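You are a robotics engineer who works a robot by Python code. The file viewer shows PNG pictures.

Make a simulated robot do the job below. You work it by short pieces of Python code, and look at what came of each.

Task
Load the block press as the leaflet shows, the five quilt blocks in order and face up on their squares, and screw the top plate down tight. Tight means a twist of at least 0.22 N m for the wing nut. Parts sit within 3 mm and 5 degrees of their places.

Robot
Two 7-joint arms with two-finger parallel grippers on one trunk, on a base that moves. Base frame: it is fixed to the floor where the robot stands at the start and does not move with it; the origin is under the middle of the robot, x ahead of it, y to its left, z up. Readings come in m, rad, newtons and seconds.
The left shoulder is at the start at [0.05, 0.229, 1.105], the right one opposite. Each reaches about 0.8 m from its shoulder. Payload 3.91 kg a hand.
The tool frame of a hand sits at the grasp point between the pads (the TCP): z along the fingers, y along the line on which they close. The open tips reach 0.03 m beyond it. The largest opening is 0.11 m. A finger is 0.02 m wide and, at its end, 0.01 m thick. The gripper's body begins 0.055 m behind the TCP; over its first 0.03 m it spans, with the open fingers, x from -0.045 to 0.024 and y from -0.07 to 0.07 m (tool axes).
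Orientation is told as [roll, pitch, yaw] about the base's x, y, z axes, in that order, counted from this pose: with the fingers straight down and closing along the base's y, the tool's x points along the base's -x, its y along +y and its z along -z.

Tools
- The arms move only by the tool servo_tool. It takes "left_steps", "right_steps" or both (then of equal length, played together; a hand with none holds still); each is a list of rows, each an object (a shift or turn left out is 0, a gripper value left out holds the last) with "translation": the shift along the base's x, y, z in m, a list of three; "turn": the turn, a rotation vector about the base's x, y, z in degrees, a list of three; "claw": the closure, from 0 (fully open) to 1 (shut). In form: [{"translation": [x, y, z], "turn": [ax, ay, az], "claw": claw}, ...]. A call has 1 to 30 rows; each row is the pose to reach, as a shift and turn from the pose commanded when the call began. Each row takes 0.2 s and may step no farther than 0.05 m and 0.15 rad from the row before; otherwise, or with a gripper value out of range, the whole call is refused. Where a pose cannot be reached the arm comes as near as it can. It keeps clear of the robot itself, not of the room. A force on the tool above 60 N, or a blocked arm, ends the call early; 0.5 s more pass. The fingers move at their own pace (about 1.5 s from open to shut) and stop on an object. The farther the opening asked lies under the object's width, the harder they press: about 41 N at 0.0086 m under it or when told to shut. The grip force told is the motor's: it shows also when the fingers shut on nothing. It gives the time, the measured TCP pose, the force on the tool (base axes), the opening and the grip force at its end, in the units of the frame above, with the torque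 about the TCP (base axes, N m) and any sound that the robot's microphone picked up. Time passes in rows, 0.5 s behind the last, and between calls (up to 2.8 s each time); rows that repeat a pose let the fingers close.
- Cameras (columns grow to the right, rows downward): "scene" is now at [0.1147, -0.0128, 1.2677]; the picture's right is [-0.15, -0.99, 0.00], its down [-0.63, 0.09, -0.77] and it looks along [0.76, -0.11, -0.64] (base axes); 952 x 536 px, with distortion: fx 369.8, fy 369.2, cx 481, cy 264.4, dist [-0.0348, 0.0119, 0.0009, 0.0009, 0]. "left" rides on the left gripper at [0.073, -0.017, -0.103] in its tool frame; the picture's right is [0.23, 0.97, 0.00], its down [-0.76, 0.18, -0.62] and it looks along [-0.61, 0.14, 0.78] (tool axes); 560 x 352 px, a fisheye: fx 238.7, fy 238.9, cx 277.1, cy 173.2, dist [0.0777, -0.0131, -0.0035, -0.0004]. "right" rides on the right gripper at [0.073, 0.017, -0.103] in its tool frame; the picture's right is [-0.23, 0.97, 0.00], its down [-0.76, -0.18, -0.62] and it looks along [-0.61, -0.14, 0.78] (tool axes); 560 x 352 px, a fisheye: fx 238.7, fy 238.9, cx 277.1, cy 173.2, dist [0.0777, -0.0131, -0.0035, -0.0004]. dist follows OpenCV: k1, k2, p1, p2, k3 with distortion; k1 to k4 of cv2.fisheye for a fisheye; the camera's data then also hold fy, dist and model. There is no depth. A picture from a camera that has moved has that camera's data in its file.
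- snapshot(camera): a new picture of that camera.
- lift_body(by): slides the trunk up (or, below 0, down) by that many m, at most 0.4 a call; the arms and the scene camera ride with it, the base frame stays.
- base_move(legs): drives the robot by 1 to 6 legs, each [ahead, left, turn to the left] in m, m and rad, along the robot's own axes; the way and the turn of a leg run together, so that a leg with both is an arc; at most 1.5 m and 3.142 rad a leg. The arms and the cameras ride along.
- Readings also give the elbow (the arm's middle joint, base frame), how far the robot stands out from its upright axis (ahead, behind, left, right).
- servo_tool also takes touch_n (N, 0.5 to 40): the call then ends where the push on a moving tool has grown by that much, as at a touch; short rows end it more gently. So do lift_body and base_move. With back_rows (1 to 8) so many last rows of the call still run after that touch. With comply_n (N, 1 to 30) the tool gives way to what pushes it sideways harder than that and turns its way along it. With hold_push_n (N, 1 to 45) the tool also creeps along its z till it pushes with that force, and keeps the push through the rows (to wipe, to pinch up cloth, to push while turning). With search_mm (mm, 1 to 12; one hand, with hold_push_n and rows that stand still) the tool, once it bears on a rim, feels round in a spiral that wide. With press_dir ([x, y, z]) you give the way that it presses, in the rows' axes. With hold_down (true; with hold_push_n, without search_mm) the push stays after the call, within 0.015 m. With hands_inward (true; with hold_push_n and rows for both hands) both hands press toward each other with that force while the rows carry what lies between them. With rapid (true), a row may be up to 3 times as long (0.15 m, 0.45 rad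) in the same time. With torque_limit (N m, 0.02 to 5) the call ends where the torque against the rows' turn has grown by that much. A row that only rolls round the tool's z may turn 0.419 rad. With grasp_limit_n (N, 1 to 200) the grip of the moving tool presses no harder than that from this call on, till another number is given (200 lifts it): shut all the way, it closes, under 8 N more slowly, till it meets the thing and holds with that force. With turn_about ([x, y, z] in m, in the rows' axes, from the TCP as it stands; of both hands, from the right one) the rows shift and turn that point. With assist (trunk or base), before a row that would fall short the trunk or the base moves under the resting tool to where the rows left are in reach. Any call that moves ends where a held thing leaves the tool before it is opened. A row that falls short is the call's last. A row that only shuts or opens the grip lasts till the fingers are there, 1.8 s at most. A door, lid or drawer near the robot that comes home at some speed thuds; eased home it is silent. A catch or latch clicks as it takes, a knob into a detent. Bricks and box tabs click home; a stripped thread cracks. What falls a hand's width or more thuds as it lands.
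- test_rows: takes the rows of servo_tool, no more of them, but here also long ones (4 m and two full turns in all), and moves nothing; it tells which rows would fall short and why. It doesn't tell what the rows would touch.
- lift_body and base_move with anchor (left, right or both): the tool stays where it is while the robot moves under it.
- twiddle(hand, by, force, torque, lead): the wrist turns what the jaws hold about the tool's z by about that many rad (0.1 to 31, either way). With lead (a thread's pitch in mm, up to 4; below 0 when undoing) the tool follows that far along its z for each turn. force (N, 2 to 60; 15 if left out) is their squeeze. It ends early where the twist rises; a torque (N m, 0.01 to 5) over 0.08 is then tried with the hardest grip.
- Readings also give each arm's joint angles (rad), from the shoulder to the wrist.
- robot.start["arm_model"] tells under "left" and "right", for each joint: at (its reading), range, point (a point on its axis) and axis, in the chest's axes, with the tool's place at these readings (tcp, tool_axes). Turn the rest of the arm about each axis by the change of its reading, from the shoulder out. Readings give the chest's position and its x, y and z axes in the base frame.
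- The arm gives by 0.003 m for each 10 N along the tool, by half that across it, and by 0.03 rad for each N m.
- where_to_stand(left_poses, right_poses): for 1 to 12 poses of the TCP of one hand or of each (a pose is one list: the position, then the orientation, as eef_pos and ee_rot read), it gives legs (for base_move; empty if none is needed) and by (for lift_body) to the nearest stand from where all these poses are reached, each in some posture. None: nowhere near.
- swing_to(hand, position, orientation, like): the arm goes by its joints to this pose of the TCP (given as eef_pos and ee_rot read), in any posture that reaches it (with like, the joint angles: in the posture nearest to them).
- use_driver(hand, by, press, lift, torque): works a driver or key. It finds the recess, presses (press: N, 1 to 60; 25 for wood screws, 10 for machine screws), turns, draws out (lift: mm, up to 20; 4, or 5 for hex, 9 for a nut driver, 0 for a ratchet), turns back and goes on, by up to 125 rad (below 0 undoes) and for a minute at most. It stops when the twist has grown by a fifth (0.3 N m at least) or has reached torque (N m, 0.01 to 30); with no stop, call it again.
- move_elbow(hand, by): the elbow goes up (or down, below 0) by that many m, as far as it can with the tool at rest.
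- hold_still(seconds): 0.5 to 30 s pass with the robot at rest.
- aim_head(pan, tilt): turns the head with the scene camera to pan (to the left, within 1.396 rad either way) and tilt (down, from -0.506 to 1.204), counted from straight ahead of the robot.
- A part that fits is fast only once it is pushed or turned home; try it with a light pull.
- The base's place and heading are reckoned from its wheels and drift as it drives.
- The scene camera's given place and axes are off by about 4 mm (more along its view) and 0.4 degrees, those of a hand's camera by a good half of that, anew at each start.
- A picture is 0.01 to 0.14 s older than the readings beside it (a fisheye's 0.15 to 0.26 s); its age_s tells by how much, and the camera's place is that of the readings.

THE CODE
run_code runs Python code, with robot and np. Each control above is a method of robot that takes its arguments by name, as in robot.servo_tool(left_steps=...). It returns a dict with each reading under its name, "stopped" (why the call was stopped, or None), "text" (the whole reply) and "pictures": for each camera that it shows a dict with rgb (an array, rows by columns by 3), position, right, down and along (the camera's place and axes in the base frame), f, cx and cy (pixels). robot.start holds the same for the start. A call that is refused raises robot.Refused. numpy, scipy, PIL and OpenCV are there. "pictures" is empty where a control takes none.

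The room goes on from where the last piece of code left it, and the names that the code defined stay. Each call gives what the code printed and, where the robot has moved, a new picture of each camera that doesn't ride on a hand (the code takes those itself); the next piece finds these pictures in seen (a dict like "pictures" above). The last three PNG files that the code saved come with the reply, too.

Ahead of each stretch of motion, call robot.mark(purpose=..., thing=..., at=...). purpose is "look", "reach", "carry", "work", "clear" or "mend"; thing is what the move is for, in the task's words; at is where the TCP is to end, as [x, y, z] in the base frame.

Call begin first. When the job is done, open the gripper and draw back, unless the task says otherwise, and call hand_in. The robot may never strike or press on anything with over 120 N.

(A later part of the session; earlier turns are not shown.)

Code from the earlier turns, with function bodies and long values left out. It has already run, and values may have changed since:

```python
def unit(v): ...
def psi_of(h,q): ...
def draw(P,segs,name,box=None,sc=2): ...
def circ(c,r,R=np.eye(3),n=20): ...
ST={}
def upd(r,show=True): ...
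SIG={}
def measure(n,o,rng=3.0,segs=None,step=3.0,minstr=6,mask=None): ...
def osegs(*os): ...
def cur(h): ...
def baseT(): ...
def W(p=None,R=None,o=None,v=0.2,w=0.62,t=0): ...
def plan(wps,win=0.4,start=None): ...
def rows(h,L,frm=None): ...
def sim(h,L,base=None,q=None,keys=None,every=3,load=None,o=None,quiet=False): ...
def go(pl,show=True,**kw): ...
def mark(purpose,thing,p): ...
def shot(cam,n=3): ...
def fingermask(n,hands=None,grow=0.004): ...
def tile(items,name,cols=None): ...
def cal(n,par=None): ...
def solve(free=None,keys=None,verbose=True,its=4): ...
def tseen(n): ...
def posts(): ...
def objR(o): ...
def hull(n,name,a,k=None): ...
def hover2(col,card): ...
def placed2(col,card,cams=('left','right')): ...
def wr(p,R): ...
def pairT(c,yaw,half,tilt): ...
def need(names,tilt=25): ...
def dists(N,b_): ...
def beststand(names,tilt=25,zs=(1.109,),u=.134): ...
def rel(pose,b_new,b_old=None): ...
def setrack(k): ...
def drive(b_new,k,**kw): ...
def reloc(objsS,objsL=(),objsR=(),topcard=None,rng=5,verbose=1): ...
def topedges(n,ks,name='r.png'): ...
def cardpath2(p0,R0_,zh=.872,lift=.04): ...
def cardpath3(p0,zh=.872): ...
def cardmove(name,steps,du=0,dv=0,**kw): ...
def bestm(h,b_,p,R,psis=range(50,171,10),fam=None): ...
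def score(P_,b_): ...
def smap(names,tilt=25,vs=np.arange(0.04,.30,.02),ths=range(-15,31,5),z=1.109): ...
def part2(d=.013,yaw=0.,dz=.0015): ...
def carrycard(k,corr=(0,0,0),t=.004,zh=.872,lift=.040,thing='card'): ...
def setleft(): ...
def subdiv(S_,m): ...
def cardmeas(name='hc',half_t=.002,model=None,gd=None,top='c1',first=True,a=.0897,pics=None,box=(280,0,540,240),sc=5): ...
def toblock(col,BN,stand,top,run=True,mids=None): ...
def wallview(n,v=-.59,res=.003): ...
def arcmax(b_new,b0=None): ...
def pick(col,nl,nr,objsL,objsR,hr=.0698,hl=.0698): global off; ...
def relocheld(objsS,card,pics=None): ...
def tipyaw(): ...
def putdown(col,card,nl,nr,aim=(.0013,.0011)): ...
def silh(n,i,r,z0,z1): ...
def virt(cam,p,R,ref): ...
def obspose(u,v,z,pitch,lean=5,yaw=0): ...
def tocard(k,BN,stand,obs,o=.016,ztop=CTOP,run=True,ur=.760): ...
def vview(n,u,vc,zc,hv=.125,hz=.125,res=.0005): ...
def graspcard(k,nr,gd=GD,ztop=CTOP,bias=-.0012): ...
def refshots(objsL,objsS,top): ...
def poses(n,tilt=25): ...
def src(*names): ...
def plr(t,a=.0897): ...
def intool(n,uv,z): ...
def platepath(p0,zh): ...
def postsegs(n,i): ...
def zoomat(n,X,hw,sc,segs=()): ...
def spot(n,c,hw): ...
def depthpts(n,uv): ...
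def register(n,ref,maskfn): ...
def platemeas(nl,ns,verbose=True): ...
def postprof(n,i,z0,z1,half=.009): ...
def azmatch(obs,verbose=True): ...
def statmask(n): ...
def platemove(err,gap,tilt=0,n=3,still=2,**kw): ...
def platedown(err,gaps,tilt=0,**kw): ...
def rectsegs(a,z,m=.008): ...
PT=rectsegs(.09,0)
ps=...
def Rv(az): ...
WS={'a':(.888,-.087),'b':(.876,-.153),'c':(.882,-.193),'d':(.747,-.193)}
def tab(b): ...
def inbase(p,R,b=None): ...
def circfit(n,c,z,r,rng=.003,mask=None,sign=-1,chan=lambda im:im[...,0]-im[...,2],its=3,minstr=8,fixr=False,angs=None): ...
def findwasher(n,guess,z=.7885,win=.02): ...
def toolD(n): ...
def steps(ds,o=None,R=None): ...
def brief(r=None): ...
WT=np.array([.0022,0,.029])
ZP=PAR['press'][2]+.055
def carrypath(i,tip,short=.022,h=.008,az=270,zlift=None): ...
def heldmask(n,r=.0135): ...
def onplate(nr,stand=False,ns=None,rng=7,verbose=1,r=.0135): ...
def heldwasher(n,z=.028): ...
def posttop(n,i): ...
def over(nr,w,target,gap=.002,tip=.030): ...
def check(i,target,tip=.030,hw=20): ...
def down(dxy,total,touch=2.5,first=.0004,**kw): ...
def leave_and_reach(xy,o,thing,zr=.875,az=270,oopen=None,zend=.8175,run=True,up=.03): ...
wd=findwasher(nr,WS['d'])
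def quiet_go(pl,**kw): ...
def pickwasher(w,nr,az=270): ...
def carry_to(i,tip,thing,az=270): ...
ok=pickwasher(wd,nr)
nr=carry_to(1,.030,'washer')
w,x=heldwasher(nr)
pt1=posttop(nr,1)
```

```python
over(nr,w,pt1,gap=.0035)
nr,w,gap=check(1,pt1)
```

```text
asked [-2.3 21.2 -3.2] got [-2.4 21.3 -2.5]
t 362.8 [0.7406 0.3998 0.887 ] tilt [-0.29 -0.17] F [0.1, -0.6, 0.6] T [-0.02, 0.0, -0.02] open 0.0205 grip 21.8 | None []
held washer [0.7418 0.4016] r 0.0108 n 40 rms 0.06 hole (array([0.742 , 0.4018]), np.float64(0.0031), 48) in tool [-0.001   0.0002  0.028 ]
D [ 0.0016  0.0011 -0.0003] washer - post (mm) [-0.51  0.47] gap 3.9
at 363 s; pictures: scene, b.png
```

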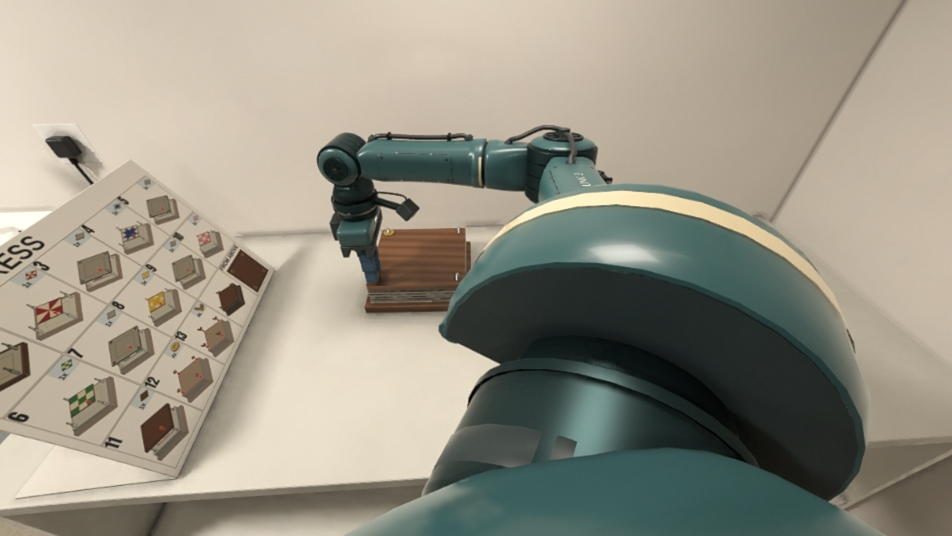

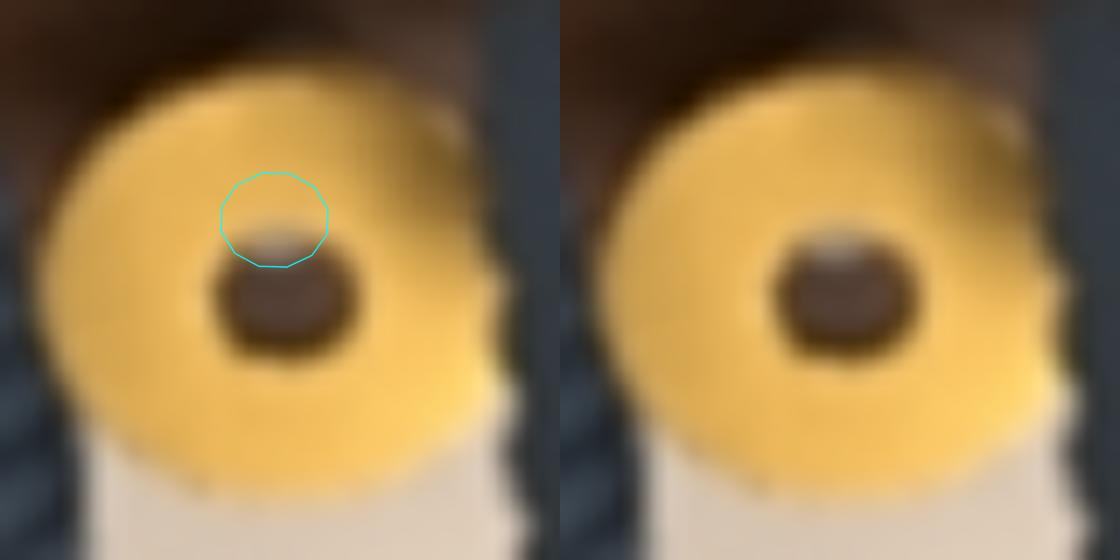

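```python
def down(dxy,total,touch=2.5,first=.0004,**kw):
    zs=[first,first+.0006]+list(np.arange(.0025,total,.002))+[total]
    p=cur('right')[0]; r=quiet_go({'right':steps([(dxy[0],dxy[1],-z) for z in zs])},touch_n=touch,**kw); print('went',((cur('right')[0]-p)*1000).round(1)); brief(); return p[2]-cur('right')[0][2]
def seatwasher(dxy,gap):
    dz=down(dxy,gap+.0135,touch=6)
    if dz<gap+.006:
        n=shot('right',4); pt,Rt=tseen(n); tile([zoomat(n,pt+Rt@[WT[0],0,.028],20,14)],'b.png'); p=cur('right')[0]
        r=upd(robot.servo_tool(right_steps=[{'translation':[0,0,0]}]*2,hold_push_n=6,search_mm=2),False); print('search went',((cur('right')[0]-p)*1000).round(1)); brief(); dz+=p[2]-cur('right')[0][2]
    n=shot('right',4); draw(cal(n),[],'r.png',(220,80,340,190),6); print('sank past the tip %.1f'%((dz-gap)*1000)); return dz-gap
seatwasher((.0004,-.0007),gap)
```

```text
went [ -0.4   0.1 -10.3]
t 365.2 [0.7402 0.3998 0.8767] tilt [-0.29 -0.29] F [-0.8, -2.4, 1.2] T [-0.06, 0.03, 0.0] open 0.0195 grip 23.8 | stopped in row 9 (right hand): the force on the tool changed by as much as was asked; the commanded pose now lies on the row's line, as far along as the tool got []
sank past the tip 6.4
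at 365 s; pictures: scene, r.png
```

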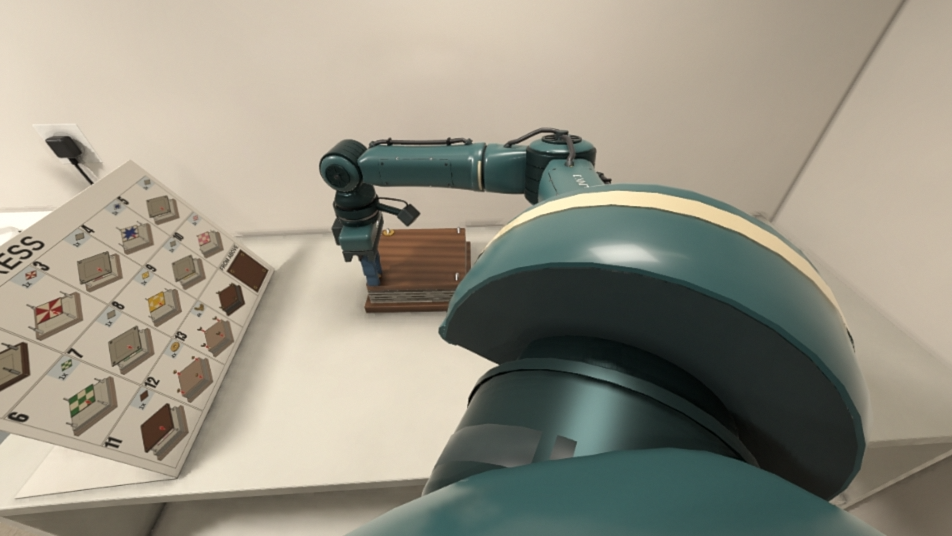

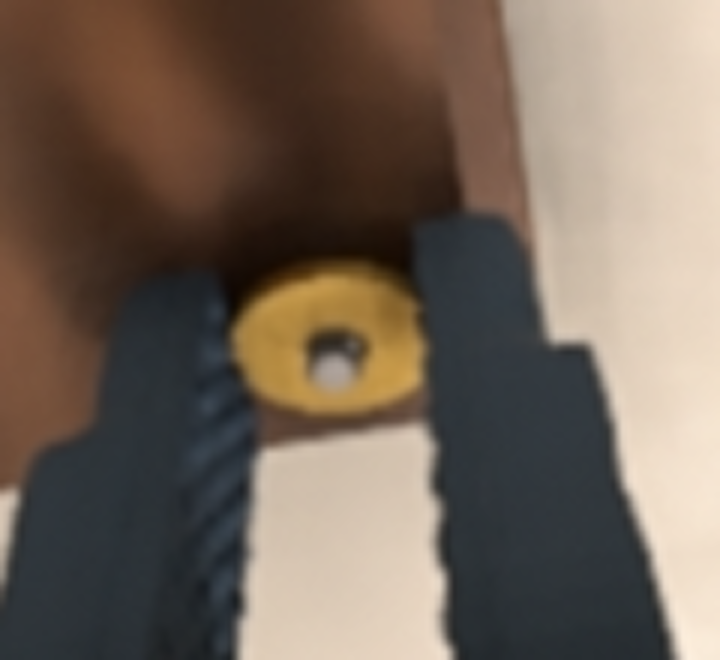

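```python
mark('clear','washer',cur('right')[0]+[0,0,.03])
r=quiet_go({'right':steps([(0,-.0006,0)],o=.032)+steps([(0,-.0006,0)]*2)}); brief()
n=shot('right',4); draw(cal(n),[],'r.png',(220,80,340,190),6)
```

```text
t 366.2 [0.7394 0.3995 0.8771] tilt [-0.29 -0.29] F [0.1, -0.3, 0.0] T [-0.02, -0.01, 0.04] open 0.0317 grip 0.1 | None ['right_mean force: [-0.22, -0.06, 0.14]']
at 366 s; pictures: scene, r.png
```

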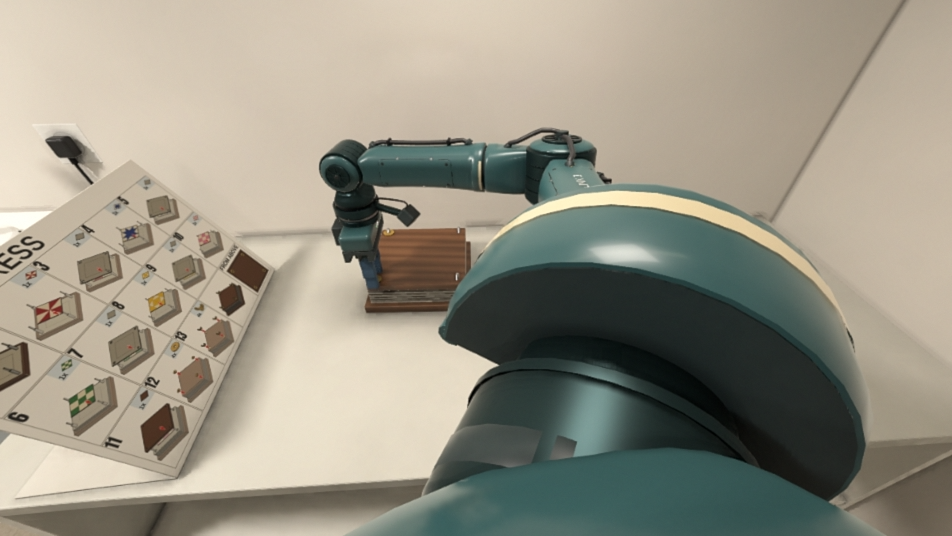

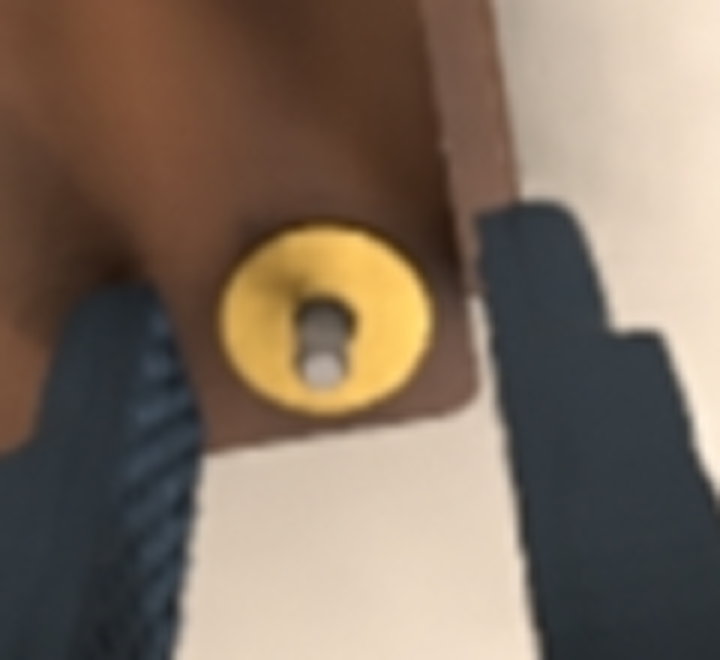

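```python
def reach_via_base(xy,o,thing,BN,k,zr=.878,az=270,zend=.8175,up=.03):
    p,R=cur('right'); e,Rn=rel((np.r_[xy,zr],Rv(az)),BN); dirv=unit((e-p)[:2])
    pl=plan({'right':[W(p+[0,0,up],v=.12),W(np.r_[p[:2]+dirv*.05,max(.912,p[2]+up+.005)],o=o,v=.2),W(np.r_[e[:2]-dirv*.07,.905],Rn,v=.22),W(e,v=.18)]})
    sim('right',pl['right'],quiet=True); tx=robot.test_rows(right_steps=rows('right',pl['right'][:30]))['text']; print(tx,'arc',arcmax(BN))
    if 'every row' not in tx or arcmax(BN)>.137: return None
    mark('reach',thing,np.r_[xy,zend]); r=go(pl,show=False); brief()
    if r['stopped']: return None
    return drive(BN,k)
b=baseT(); SA=(.133,.102,b[2],b[3])
WS['b']=(.8776,-.153); WS['c']=(.883,-.194)
r=reach_via_base(WS['b'],.032,'washer',SA,13)
r=upd(robot.hold_still(seconds=.5),False) if False else r
nr=shot('right',4); fingermask(nr); ns=shot('scene',4); wb=findwasher(nr,WS['b'])
draw(cal(nr),circ([*wb,.7885],.011),'r.png',None,2)
```

```text
right 15 rows; margin 0.43 dmax 0.557 {'leaf': (0.234, 0), 'wall': (0.054, 14), 'rwall': (0.458, 14), 'table': (0.061, 14), 'press': (0.012, 0), 'post0': (0.033, 5), 'post1': (0.008, 0), 'post2': (0.115, 3), 'post3': (0.066, 6), 'rails': (0.032, 14)}
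every row is in reach arc 0.13448030166918817
t 369.5 [ 0.883  -0.0352  0.8794] tilt [ 0.11 -0.11] F [0.3, 0.0, 0.1] T [-0.03, 0.03, 0.02] open 0.0317 grip 0.0 | None []
leg [-0.1062 -0.0542 -0.0038]
t 371.1 stopped: None base [0.1431, 0.0858, 0.94] chest z 1.135
  left [0.1888 0.5794 1.0002] [   0.2   22.1 -126.2] F [0.7, 0.4, -0.2] T [0.0, 0.0, 0.0] open 0.0 grip 32.1 
     q [1.667, 1.162, -1.529, 2.232, -1.794, 1.461, 1.075] psi 92
  right [ 0.8606 -0.249   0.8782] [ 0.   0.2 83.6] F [-1.0, -0.7, -0.1] T [-0.01, 0.0, -0.03] open 0.0317 grip 0.1 
     q [1.011, 1.827, -1.592, 0.951, 2.032, -1.206, -1.48] psi 57
  >> stops so far: 2
base T [0.1316 0.1049 1.0492 1.135 ]
washer [ 0.8788 -0.1558] r 0.0111 n 48 rms 0.04 hole (array([ 0.879 , -0.1559]), np.float64(0.0027), 48) score 114
at 371 s; pictures: scene, r.png
```

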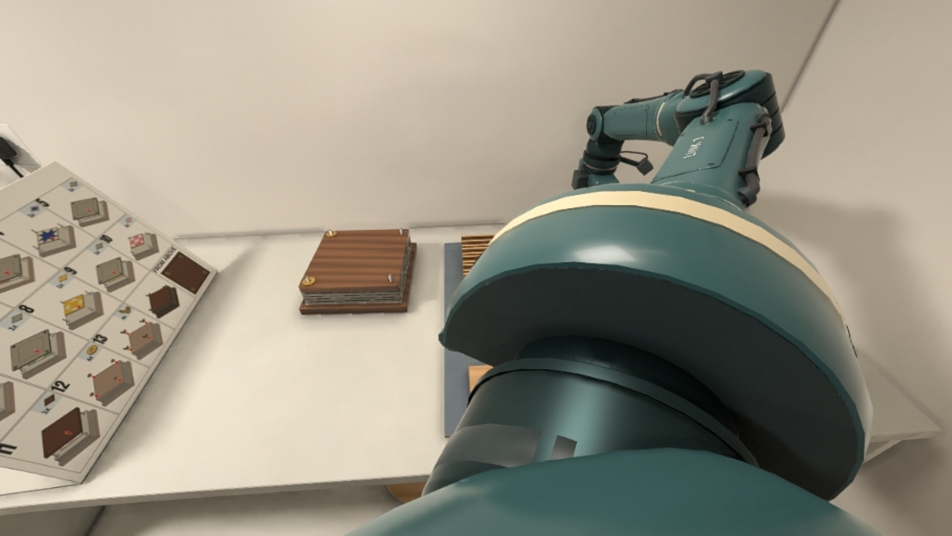

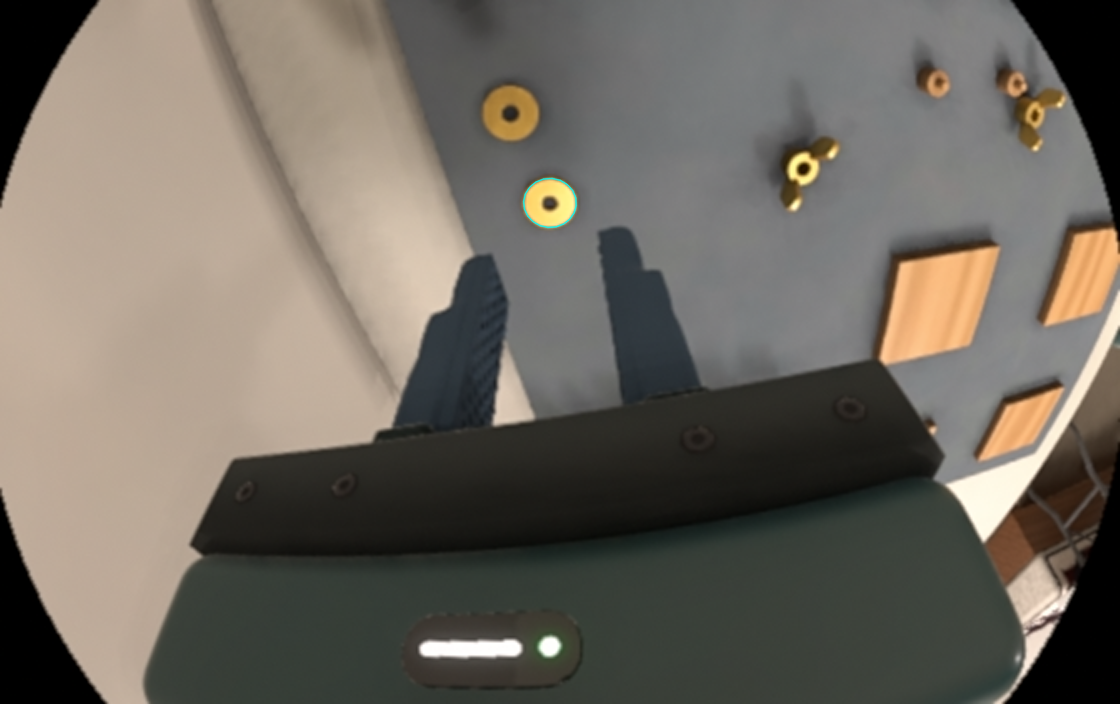

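```python
def restand(ns,cut=440):
    m=fingermask(ns); m[:,cut:]=1; SIG['st%d'%CUR][:]=[.006,.006,.006]
    for it in range(4):
        measure(ns,'plate',(6,3,2,1.5)[it],segs=subdiv(PT,2),mask=m,minstr=5); solve(['st%d'%CUR,'e_'+ns],verbose=it==3)
    print(np.round(baseT(),4))
restand(ns); nsA=ns
wb=findwasher(nr,WS['b']); wc=findwasher(nr,WS['c'])
def pickwasher(w,nr,az=270):
    g=np.r_[w,.7875+.030]-toolD(nr); p=cur('right')[0]
    pl=plan({'right':[W(g+[0,0,.025],Rv(az),v=.12),W(g+[0,0,.0045],v=.08),W(t=.2)]},win=.3); sim('right',pl['right'],quiet=True)
    tx=robot.test_rows(right_steps=rows('right',pl['right']))['text']
    if 'every row' not in tx: print(tx); return
    mark('reach','washer',g); r=quiet_go(pl); brief(); n=shot('right',4); fingermask(n)
    w2=findwasher(n,w); pt,Rt=tseen(n); d=w2-pt[:2]; print('offset',d.round(4),'tilt',np.degrees(Rt[:2,2]).round(2))
    if r['stopped'] or np.abs(d).max()>.004: return
    r=quiet_go({'right':steps([(*(d*.7),-z) for z in (.0015,.003,.004,.005,.006,.007,.008)])},touch_n=2.5); brief()
    if not r['stopped']: return
    r=quiet_go({'right':steps([(0,0,-.001)])+steps([(0,0,-.001)],o=0.)},grasp_limit_n=30); brief()
    n=shot('right',4); fingermask(n); draw(cal(n),[],'r.png',(220,80,340,190),6); w_,x=heldwasher(n); WT[0]=x[0]; return .0180<ST['right_opening']<.0215
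ok=pickwasher(wb,nr); print(ok)
```

```text
st13 [-0.0047 -0.0021 -0.0075] +- [0.0013 0.0024 0.0032]
e_S210 [-0.     -0.      0.0003  0.0012 -0.0001  0.0001] +- [0.0007 0.0007 0.0006 0.0013]
{}
[0.1298 0.1044 1.05   1.135 ]
washer [ 0.8771 -0.1557] r 0.0111 n 48 rms 0.04 hole (array([ 0.8773, -0.1558]), np.float64(0.0027), 48) score 114
washer [ 0.883  -0.1958] r 0.0108 n 48 rms 0.02 hole (array([ 0.8831, -0.1958]), np.float64(0.003), 48) score 105
right 6 rows; margin 0.69 dmax 0.572 {'leaf': (0.627, 0), 'wall': (0.054, 2), 'rwall': (0.334, 2), 'table': (0.006, 4), 'press': (0.353, 4), 'post0': (0.39, 5), 'post1': (0.531, 5), 'post2': (0.516, 5), 'post3': (0.369, 5), 'rails': (0.131, 2)}
t 372.4 [ 0.8768 -0.1566  0.8236] tilt [-0.   -0.17] F [0.0, -0.6, 0.0] T [0.0, -0.01, 0.02] open 0.0317 grip 0.1 | None []
washer [ 0.8769 -0.1558] r 0.0107 n 48 rms 0.04 hole (array([ 0.8769, -0.1559]), np.float64(0.003), 48) score 130
offset [-0.0004 -0.0003] tilt [ 0.15 -0.31]
t 374.3 [ 0.8766 -0.1573  0.8181] tilt [-0.   -0.17] F [-0.7, 0.4, 0.2] T [0.01, 0.01, 0.03] open 0.0317 grip 0.2 | stopped in row 7 (right hand): the force on the tool changed by as much as was asked; the commanded pose now lies on the row's line, as far along as the tool got []
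t 375.4 [ 0.8769 -0.1566  0.8187] tilt [-0.   -0.06] F [-0.2, 0.0, 3.0] T [0.03, 0.07, 0.01] open 0.0196 grip 27.0 | None []
held washer [ 0.8754 -0.1546] r 0.0109 n 40 rms 0.04 hole (array([ 0.8754, -0.1546]), np.float64(0.0031), 48) in tool [-0.0009 -0.      0.028 ]
True
at 375 s; pictures: scene, r.png
```

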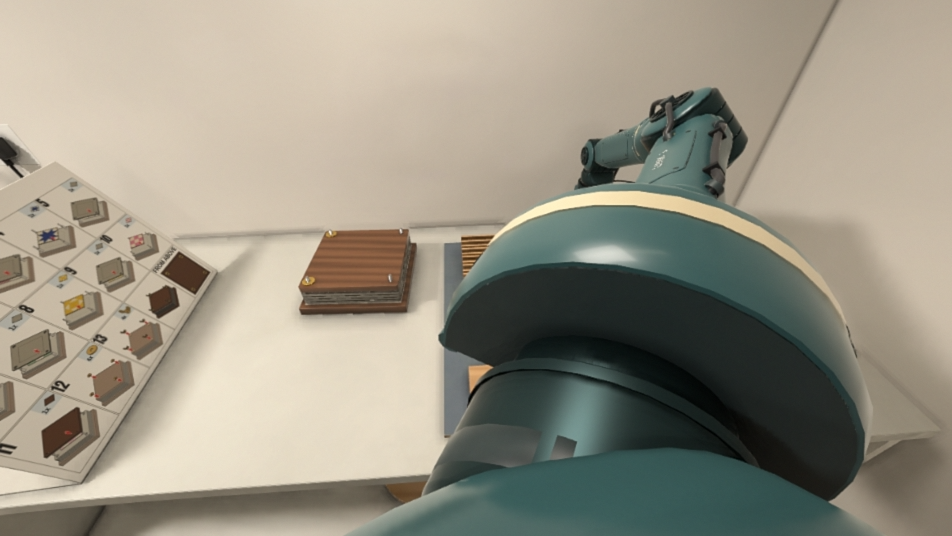

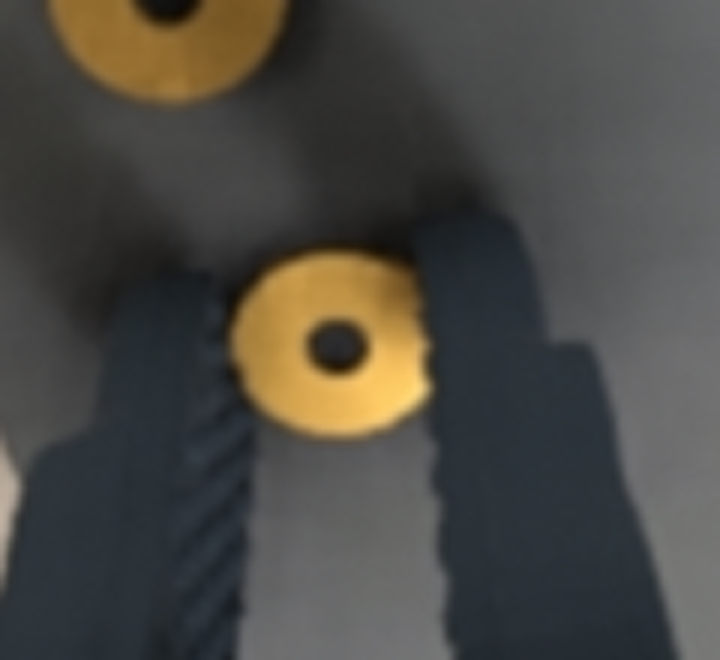

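```python
nr=carry_to(3,.030,'washer')
onplate(nr,rng=8); print('D',toolD(nr),'tilt',np.degrees(tseen(nr)[1][:2,2]).round(2))
w,x=heldwasher(nr); pt3=posttop(nr,3)
draw(cal(nr),osegs('plate')+ps+circ(w,.011),'r.png',None,2)
tile([zoomat(nr,posts()[3]+[0,0,.049],16,16,ps),zoomat(nr,posts()[3]+[0,0,.049],16,16),zoomat(nr,posts()[0]+[0,0,.049],16,16,ps)],'b.png')
```

```text
right 15 rows; margin 0.33 dmax 0.572 {'leaf': (0.414, 13), 'wall': (0.047, 14), 'rwall': (0.335, 0), 'table': (0.007, 0), 'press': (0.019, 13), 'post0': (0.125, 13), 'post1': (0.2, 13), 'post2': (0.156, 14), 'post3': (0.014, 13), 'rails': (0.049, 5)}
t 378.5 [0.8869 0.2241 0.8879] tilt [0.23 0.29] F [0.1, 0.2, -0.5] T [0.0, -0.03, -0.01] open 0.0196 grip 26.1 | None []
q [1.236, 1.121, -1.185, 0.883, 1.408, -1.538, -0.787]
e_R213 [ 0.0021 -0.0045  0.0003 -0.0021 -0.0021  0.0029] +- [0.0008 0.0005 0.0006 0.0033]
{}
D [-0.0005 -0.0038  0.0003] tilt [0.27 0.04]
held washer [0.8862 0.2211] r 0.0112 n 40 rms 0.11 hole (array([0.8864, 0.2212]), np.float64(0.003), 48) in tool [-0.0007  0.0002  0.028 ]
post top [-0.26 -1.56] (np.float64(0.0019546038034132522), 48, np.float64(0.08680783270619377))
at 379 s; pictures: scene, r.png, b.png
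```

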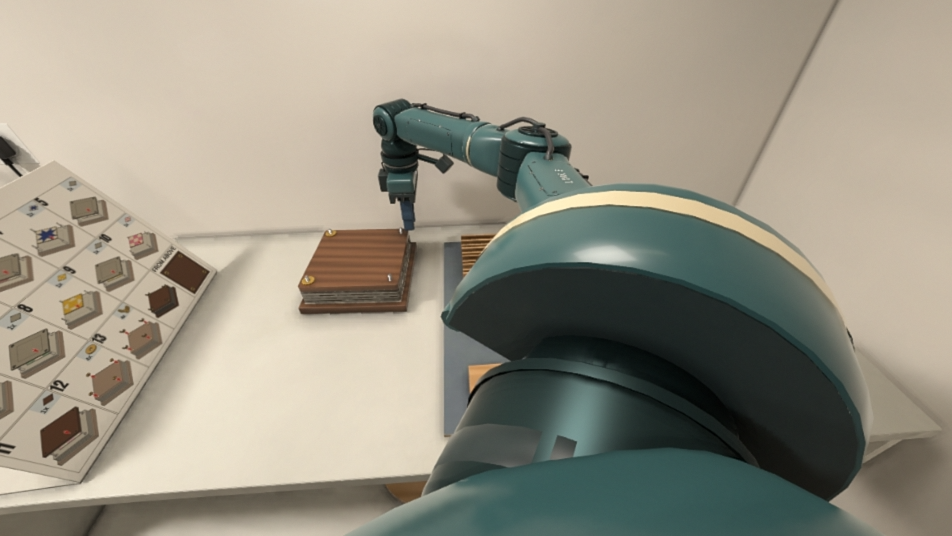

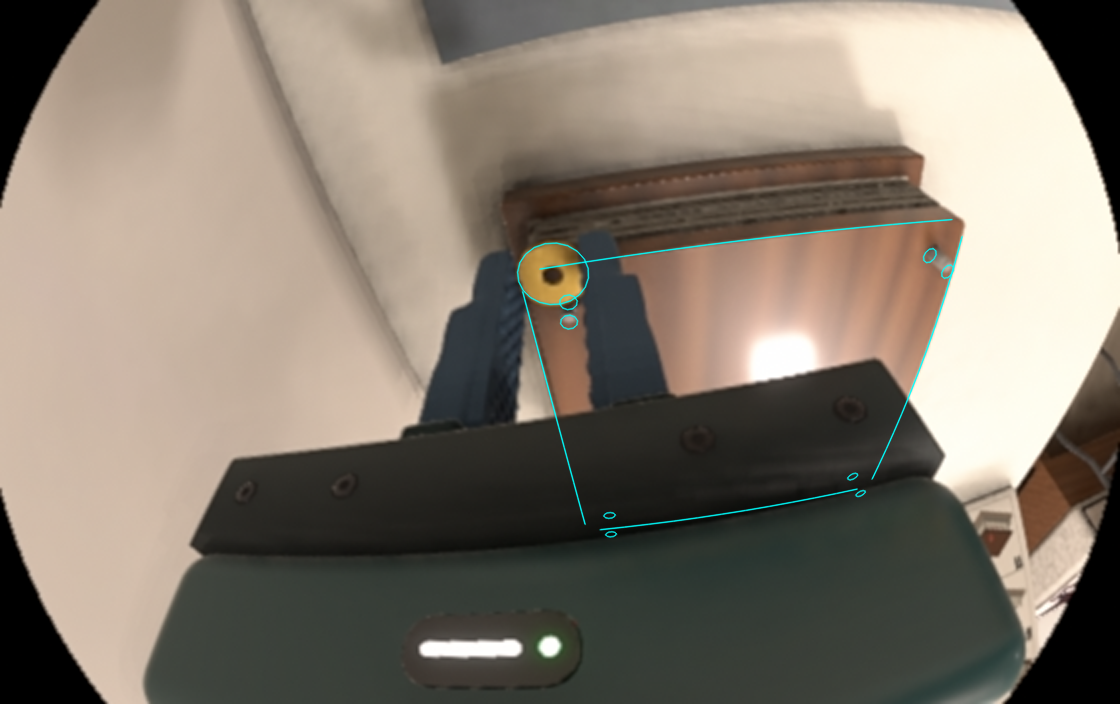

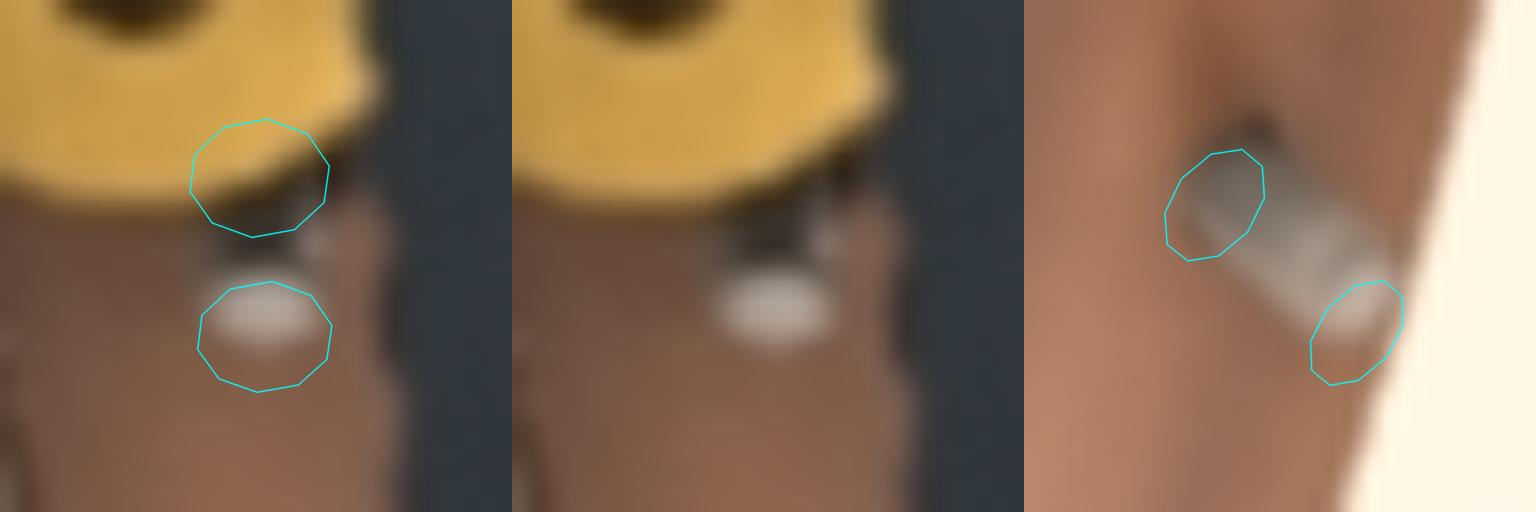

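```python
over(nr,w,pt3+[0,-.0003],gap=.0032)
nr,w,gap=check(3,pt3)
```

```text
asked [-0.5 22.1 -2.3] got [-0.8 21.7 -0.6]
t 379.8 [0.886  0.2459 0.8873] tilt [0.23 0.29] F [0.4, 0.4, 0.5] T [-0.04, 0.02, -0.02] open 0.0196 grip 26.7 | None []
held washer [0.8874 0.2458] r 0.0110 n 40 rms 0.07 hole (array([0.8873, 0.2459]), np.float64(0.0031), 48) in tool [-0.0009 -0.      0.028 ]
D [ 0.0012 -0.001  -0.002 ] washer - post (mm) [1.6  2.32] gap 2.6
at 380 s; pictures: scene, b.png
```

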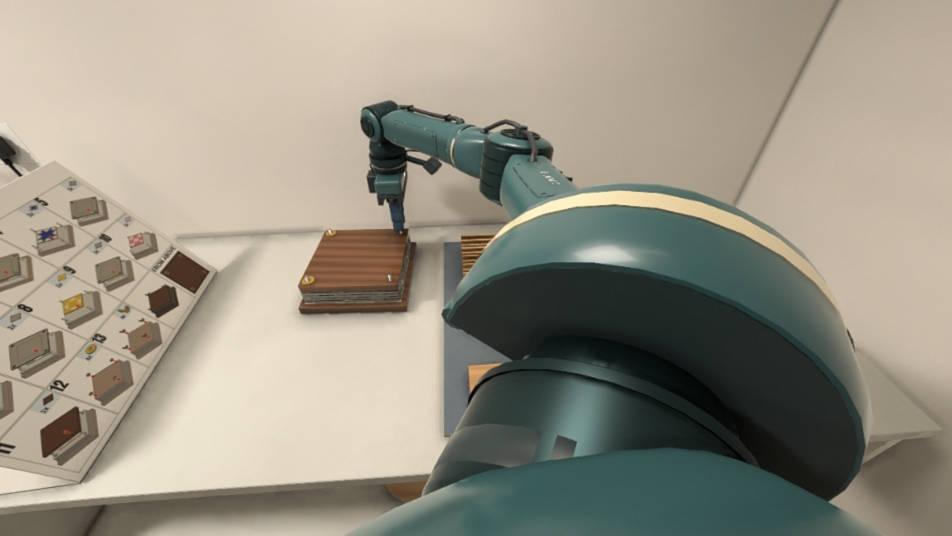

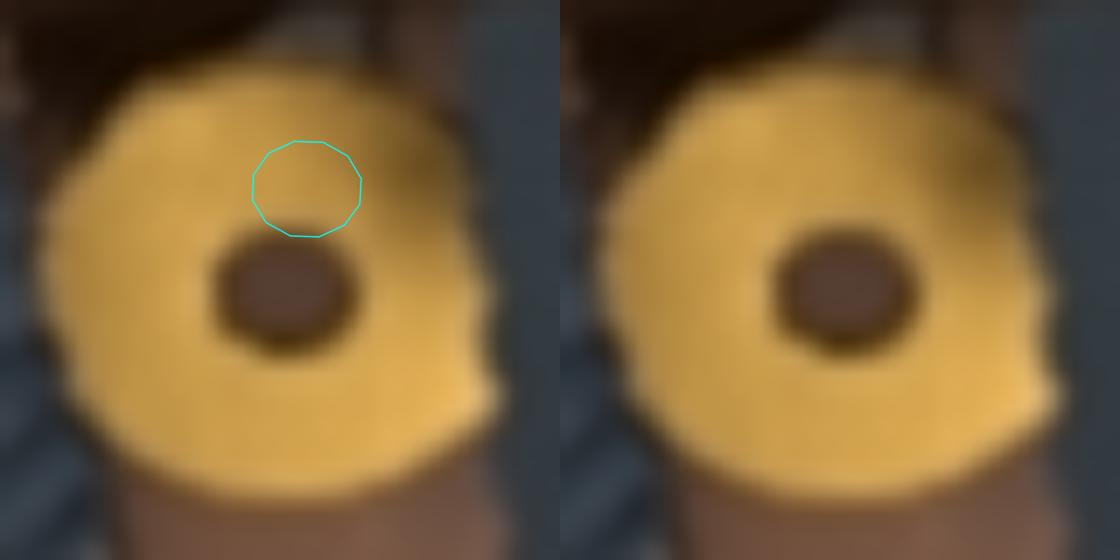

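```python
S_=circ(np.r_[pt3,ZP],.0022,n=12)+circ(np.r_[pt3,.8401],.003,n=12)+osegs('plate','rim')
tile([zoomat(nr,w,32,11,S_),zoomat(nr,w,32,11)],'b.png')
draw(cal(nr),S_,'r.png',(220,40,520,220),4); draw(cal('R213'),S_,'l.png',(220,40,520,220),4)
```

```text
at 380 s; pictures: b.png, r.png, l.png
```

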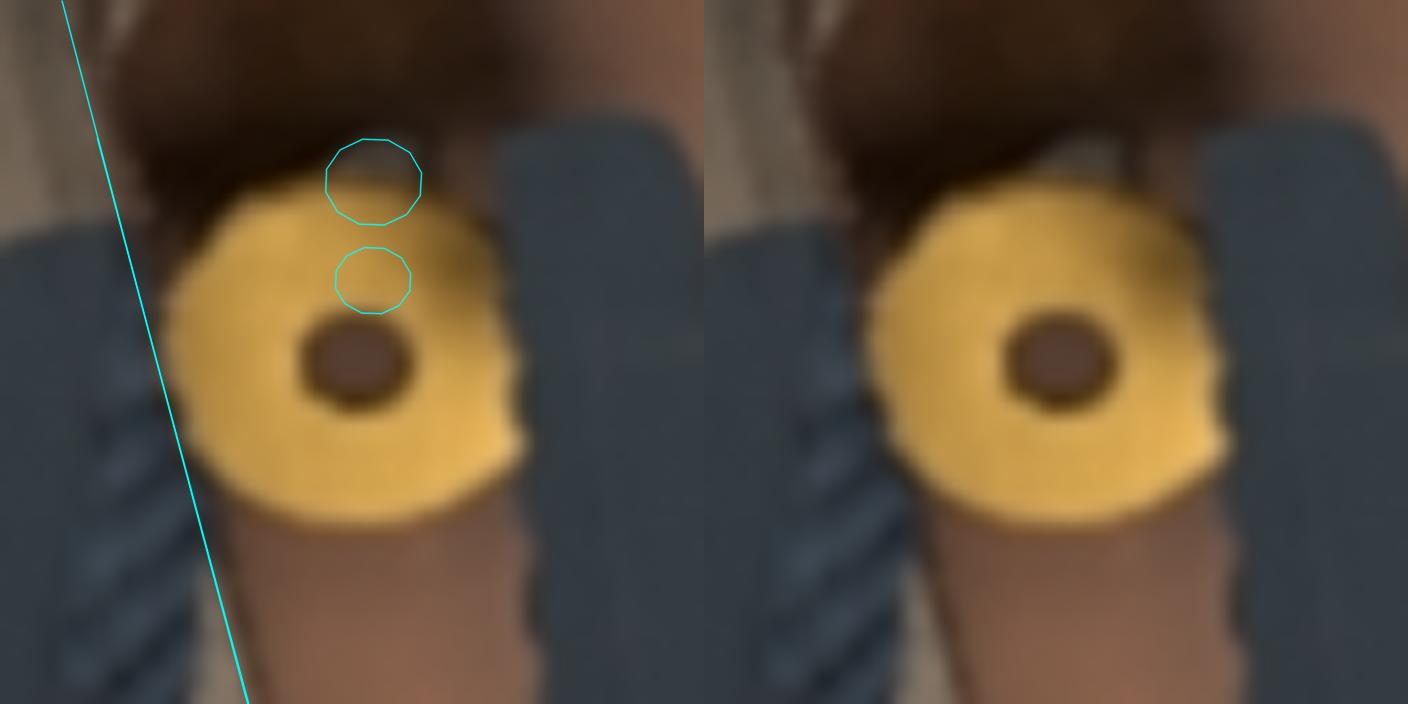

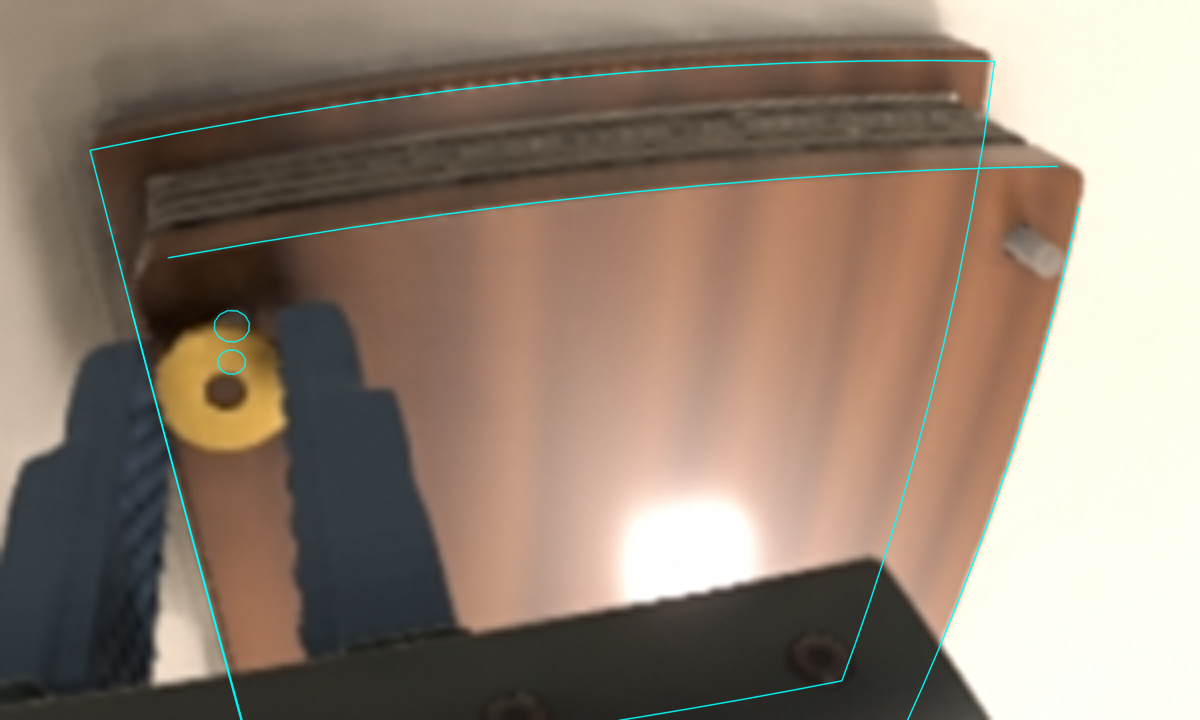

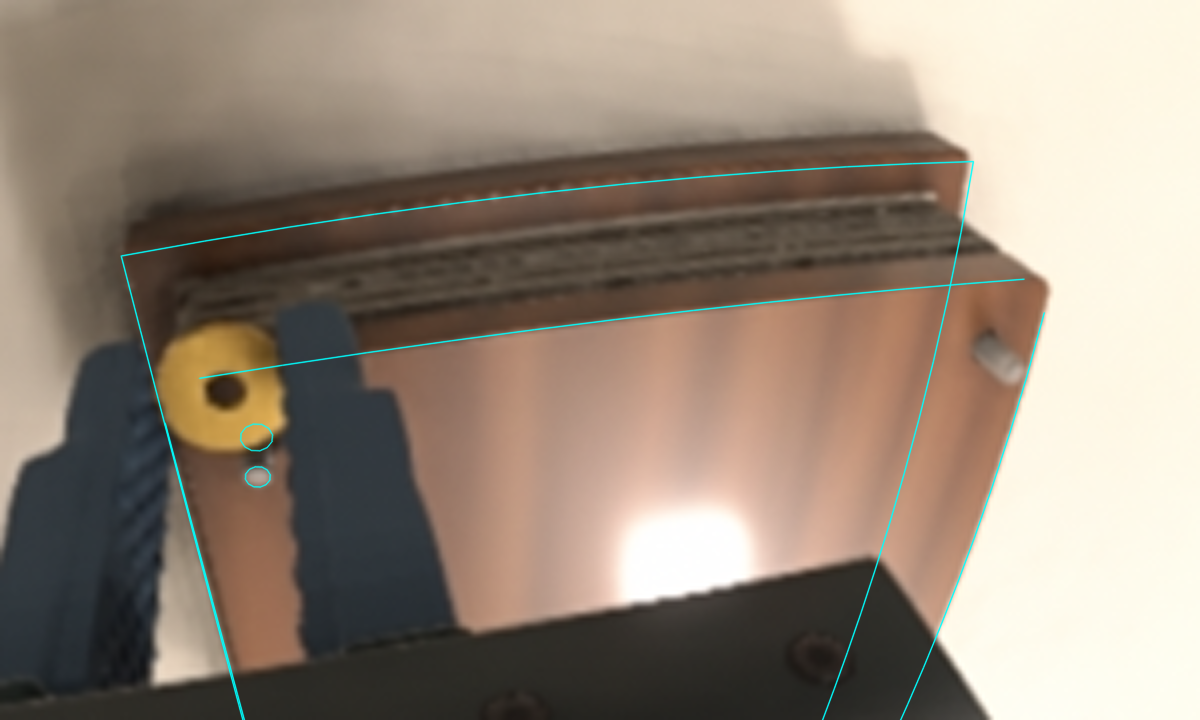

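```python
r=quiet_go({'right':steps([(-.0014,-.0021,-.0003)]*3)}); brief()
nr,w,gap=check(3,pt3)
```

```text
t 380.5 [0.8831 0.2438 0.8858] tilt [0.23 0.29] F [0.3, 0.2, -0.6] T [0.01, -0.03, 0.03] open 0.0196 grip 26.2 | None ['right_mean force: [-0.6, -0.1, -0.2]']
held washer [0.8861 0.2433] r 0.0111 n 40 rms 0.07 hole (array([0.8861, 0.2433]), np.float64(0.0031), 48) in tool [-0.0008 -0.      0.028 ]
D [ 0.0028 -0.0015 -0.0004] washer - post (mm) [ 0.38 -0.23] gap 2.7
at 381 s; pictures: scene, b.png
```

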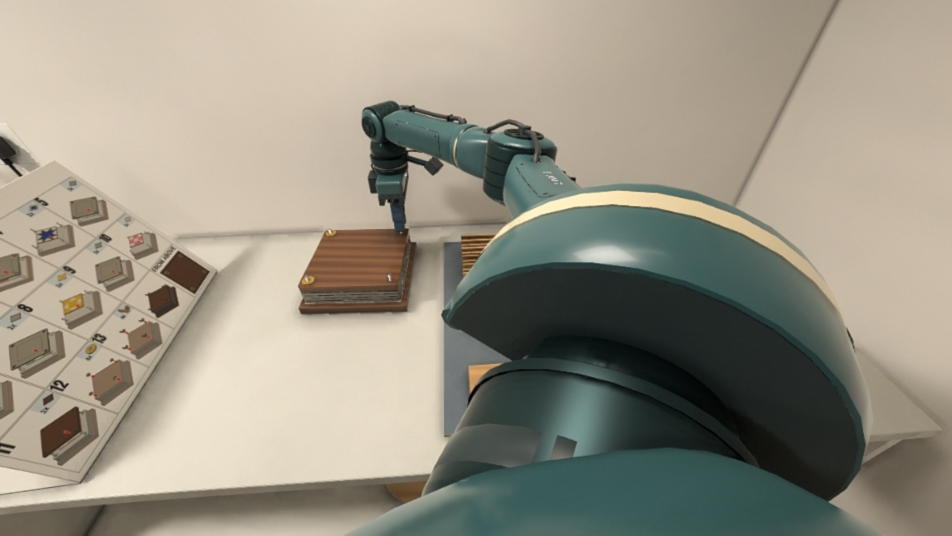

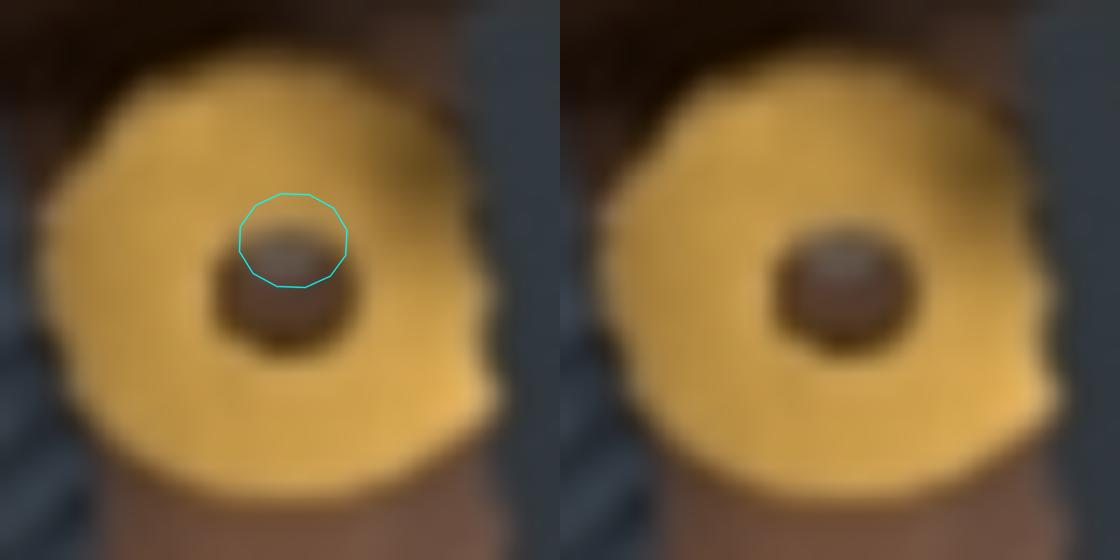

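```python
s=seatwasher((-.0002,-.0005),gap)
```

```text
went [  0.3  -0.7 -12. ]
t 383.3 [0.8834 0.2432 0.8738] tilt [0.23 0.29] F [-0.7, -1.0, 0.2] T [-0.01, 0.03, 0.0] open 0.0196 grip 26.3 | stopped in row 10 (right hand): the force on the tool changed by as much as was asked; the commanded pose now lies on the row's line, as far along as the tool got []
sank past the tip 9.3
at 383 s; pictures: scene, r.png
```

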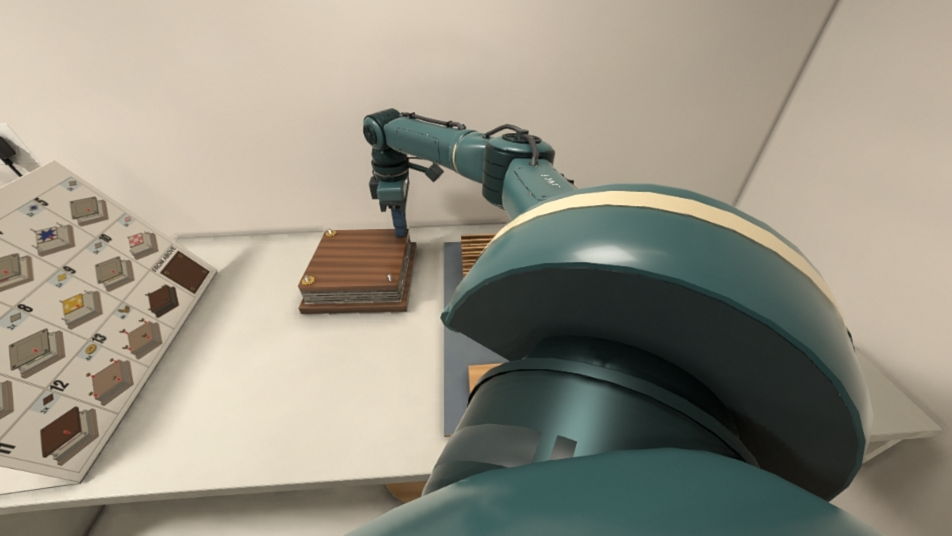

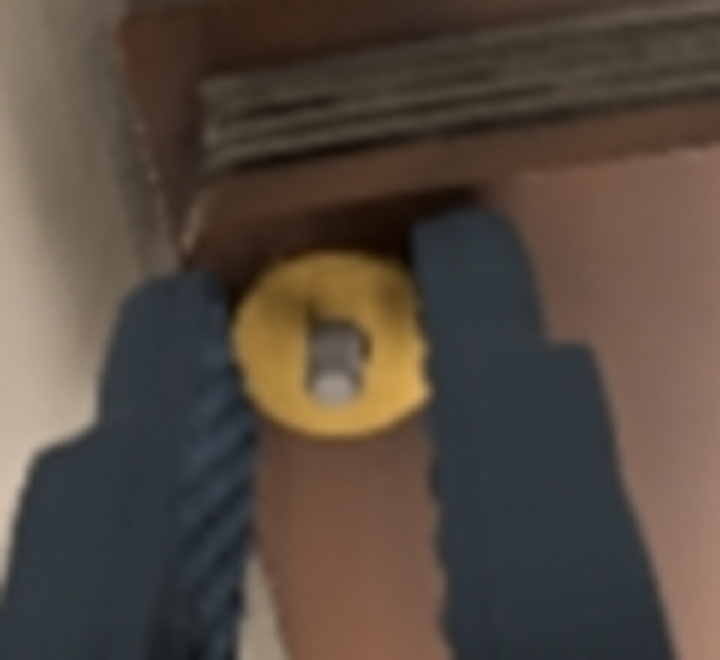

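```python
WS['c']=tuple(wc)
r=leave_and_reach(WS['c'],.032,('washer','washer'))
if r and not r['stopped']:
    nr=shot('right',4); fingermask(nr); wc2=findwasher(nr,WS['c']); nrN=nr
    draw(cal(nr),circ([*wc2,.7885],.011),'a.png',None,2)
    if np.linalg.norm(wc2-wc)<.006:
        ok=pickwasher(wc2,nr); print(ok)
```

```text
right 16 rows; margin 0.43 dmax 0.582 {'leaf': (0.392, 0), 'wall': (0.05, 15), 'rwall': (0.295, 14), 'table': (0.058, 14), 'press': (0.008, 0), 'post0': (0.113, 0), 'post1': (0.179, 0), 'post2': (0.135, 0), 'post3': (0.007, 0), 'rails': (0.059, 8)}
t 387.3 [ 0.8836 -0.1953  0.8751] tilt [-0.17 -0.06] F [-0.1, -0.4, 0.0] T [0.01, 0.03, -0.03] open 0.0318 grip 0.1 | None []
q [1.035, 1.775, -1.686, 0.74, 2.138, -1.243, -1.665] psi 53
washer [ 0.8832 -0.1968] r 0.0110 n 48 rms 0.03 hole (array([ 0.8833, -0.1969]), np.float64(0.0029), 48) score 113
right 6 rows; margin 0.46 dmax 0.591 {'leaf': (0.627, 0), 'wall': (0.049, 0), 'rwall': (0.293, 5), 'table': (0.006, 4), 'press': (0.393, 4), 'post0': (0.411, 4), 'post1': (0.525, 5), 'post2': (0.554, 4), 'post3': (0.409, 4), 'rails': (0.172, 1)}
t 388.6 [ 0.8827 -0.1979  0.8209] tilt [-0.23 -0.11] F [-1.1, -0.2, -0.1] T [-0.01, -0.05, 0.03] open 0.0318 grip 0.1 | None []
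washer [ 0.8812 -0.1961] r 0.0107 n 48 rms 0.04 hole (array([ 0.8814, -0.1962]), np.float64(0.0029), 48) score 130
offset [-0.0011  0.0004] tilt [-0.18 -0.26]
t 390.2 [ 0.8839 -0.1982  0.8178] tilt [-0.11 -0.06] F [0.1, 0.8, 1.6] T [0.03, -0.05, 0.03] open 0.0318 grip 0.0 | stopped in row 6 (right hand): the force on the tool changed by as much as was asked; the commanded pose now lies on the row's line, as far along as the tool got []
t 391.6 [ 0.8812 -0.1986  0.8179] tilt [ 0.06 -0.  ] F [1.1, 0.2, 2.1] T [-0.01, 0.05, 0.0] open 0.021 grip 24.5 | None []
held washer [ 0.8832 -0.1961] r 0.0109 n 40 rms 0.03 hole (array([ 0.8833, -0.1961]), np.float64(0.0031), 48) in tool [-0.0022  0.      0.028 ]
True
at 392 s; pictures: scene, a.png, r.png
```

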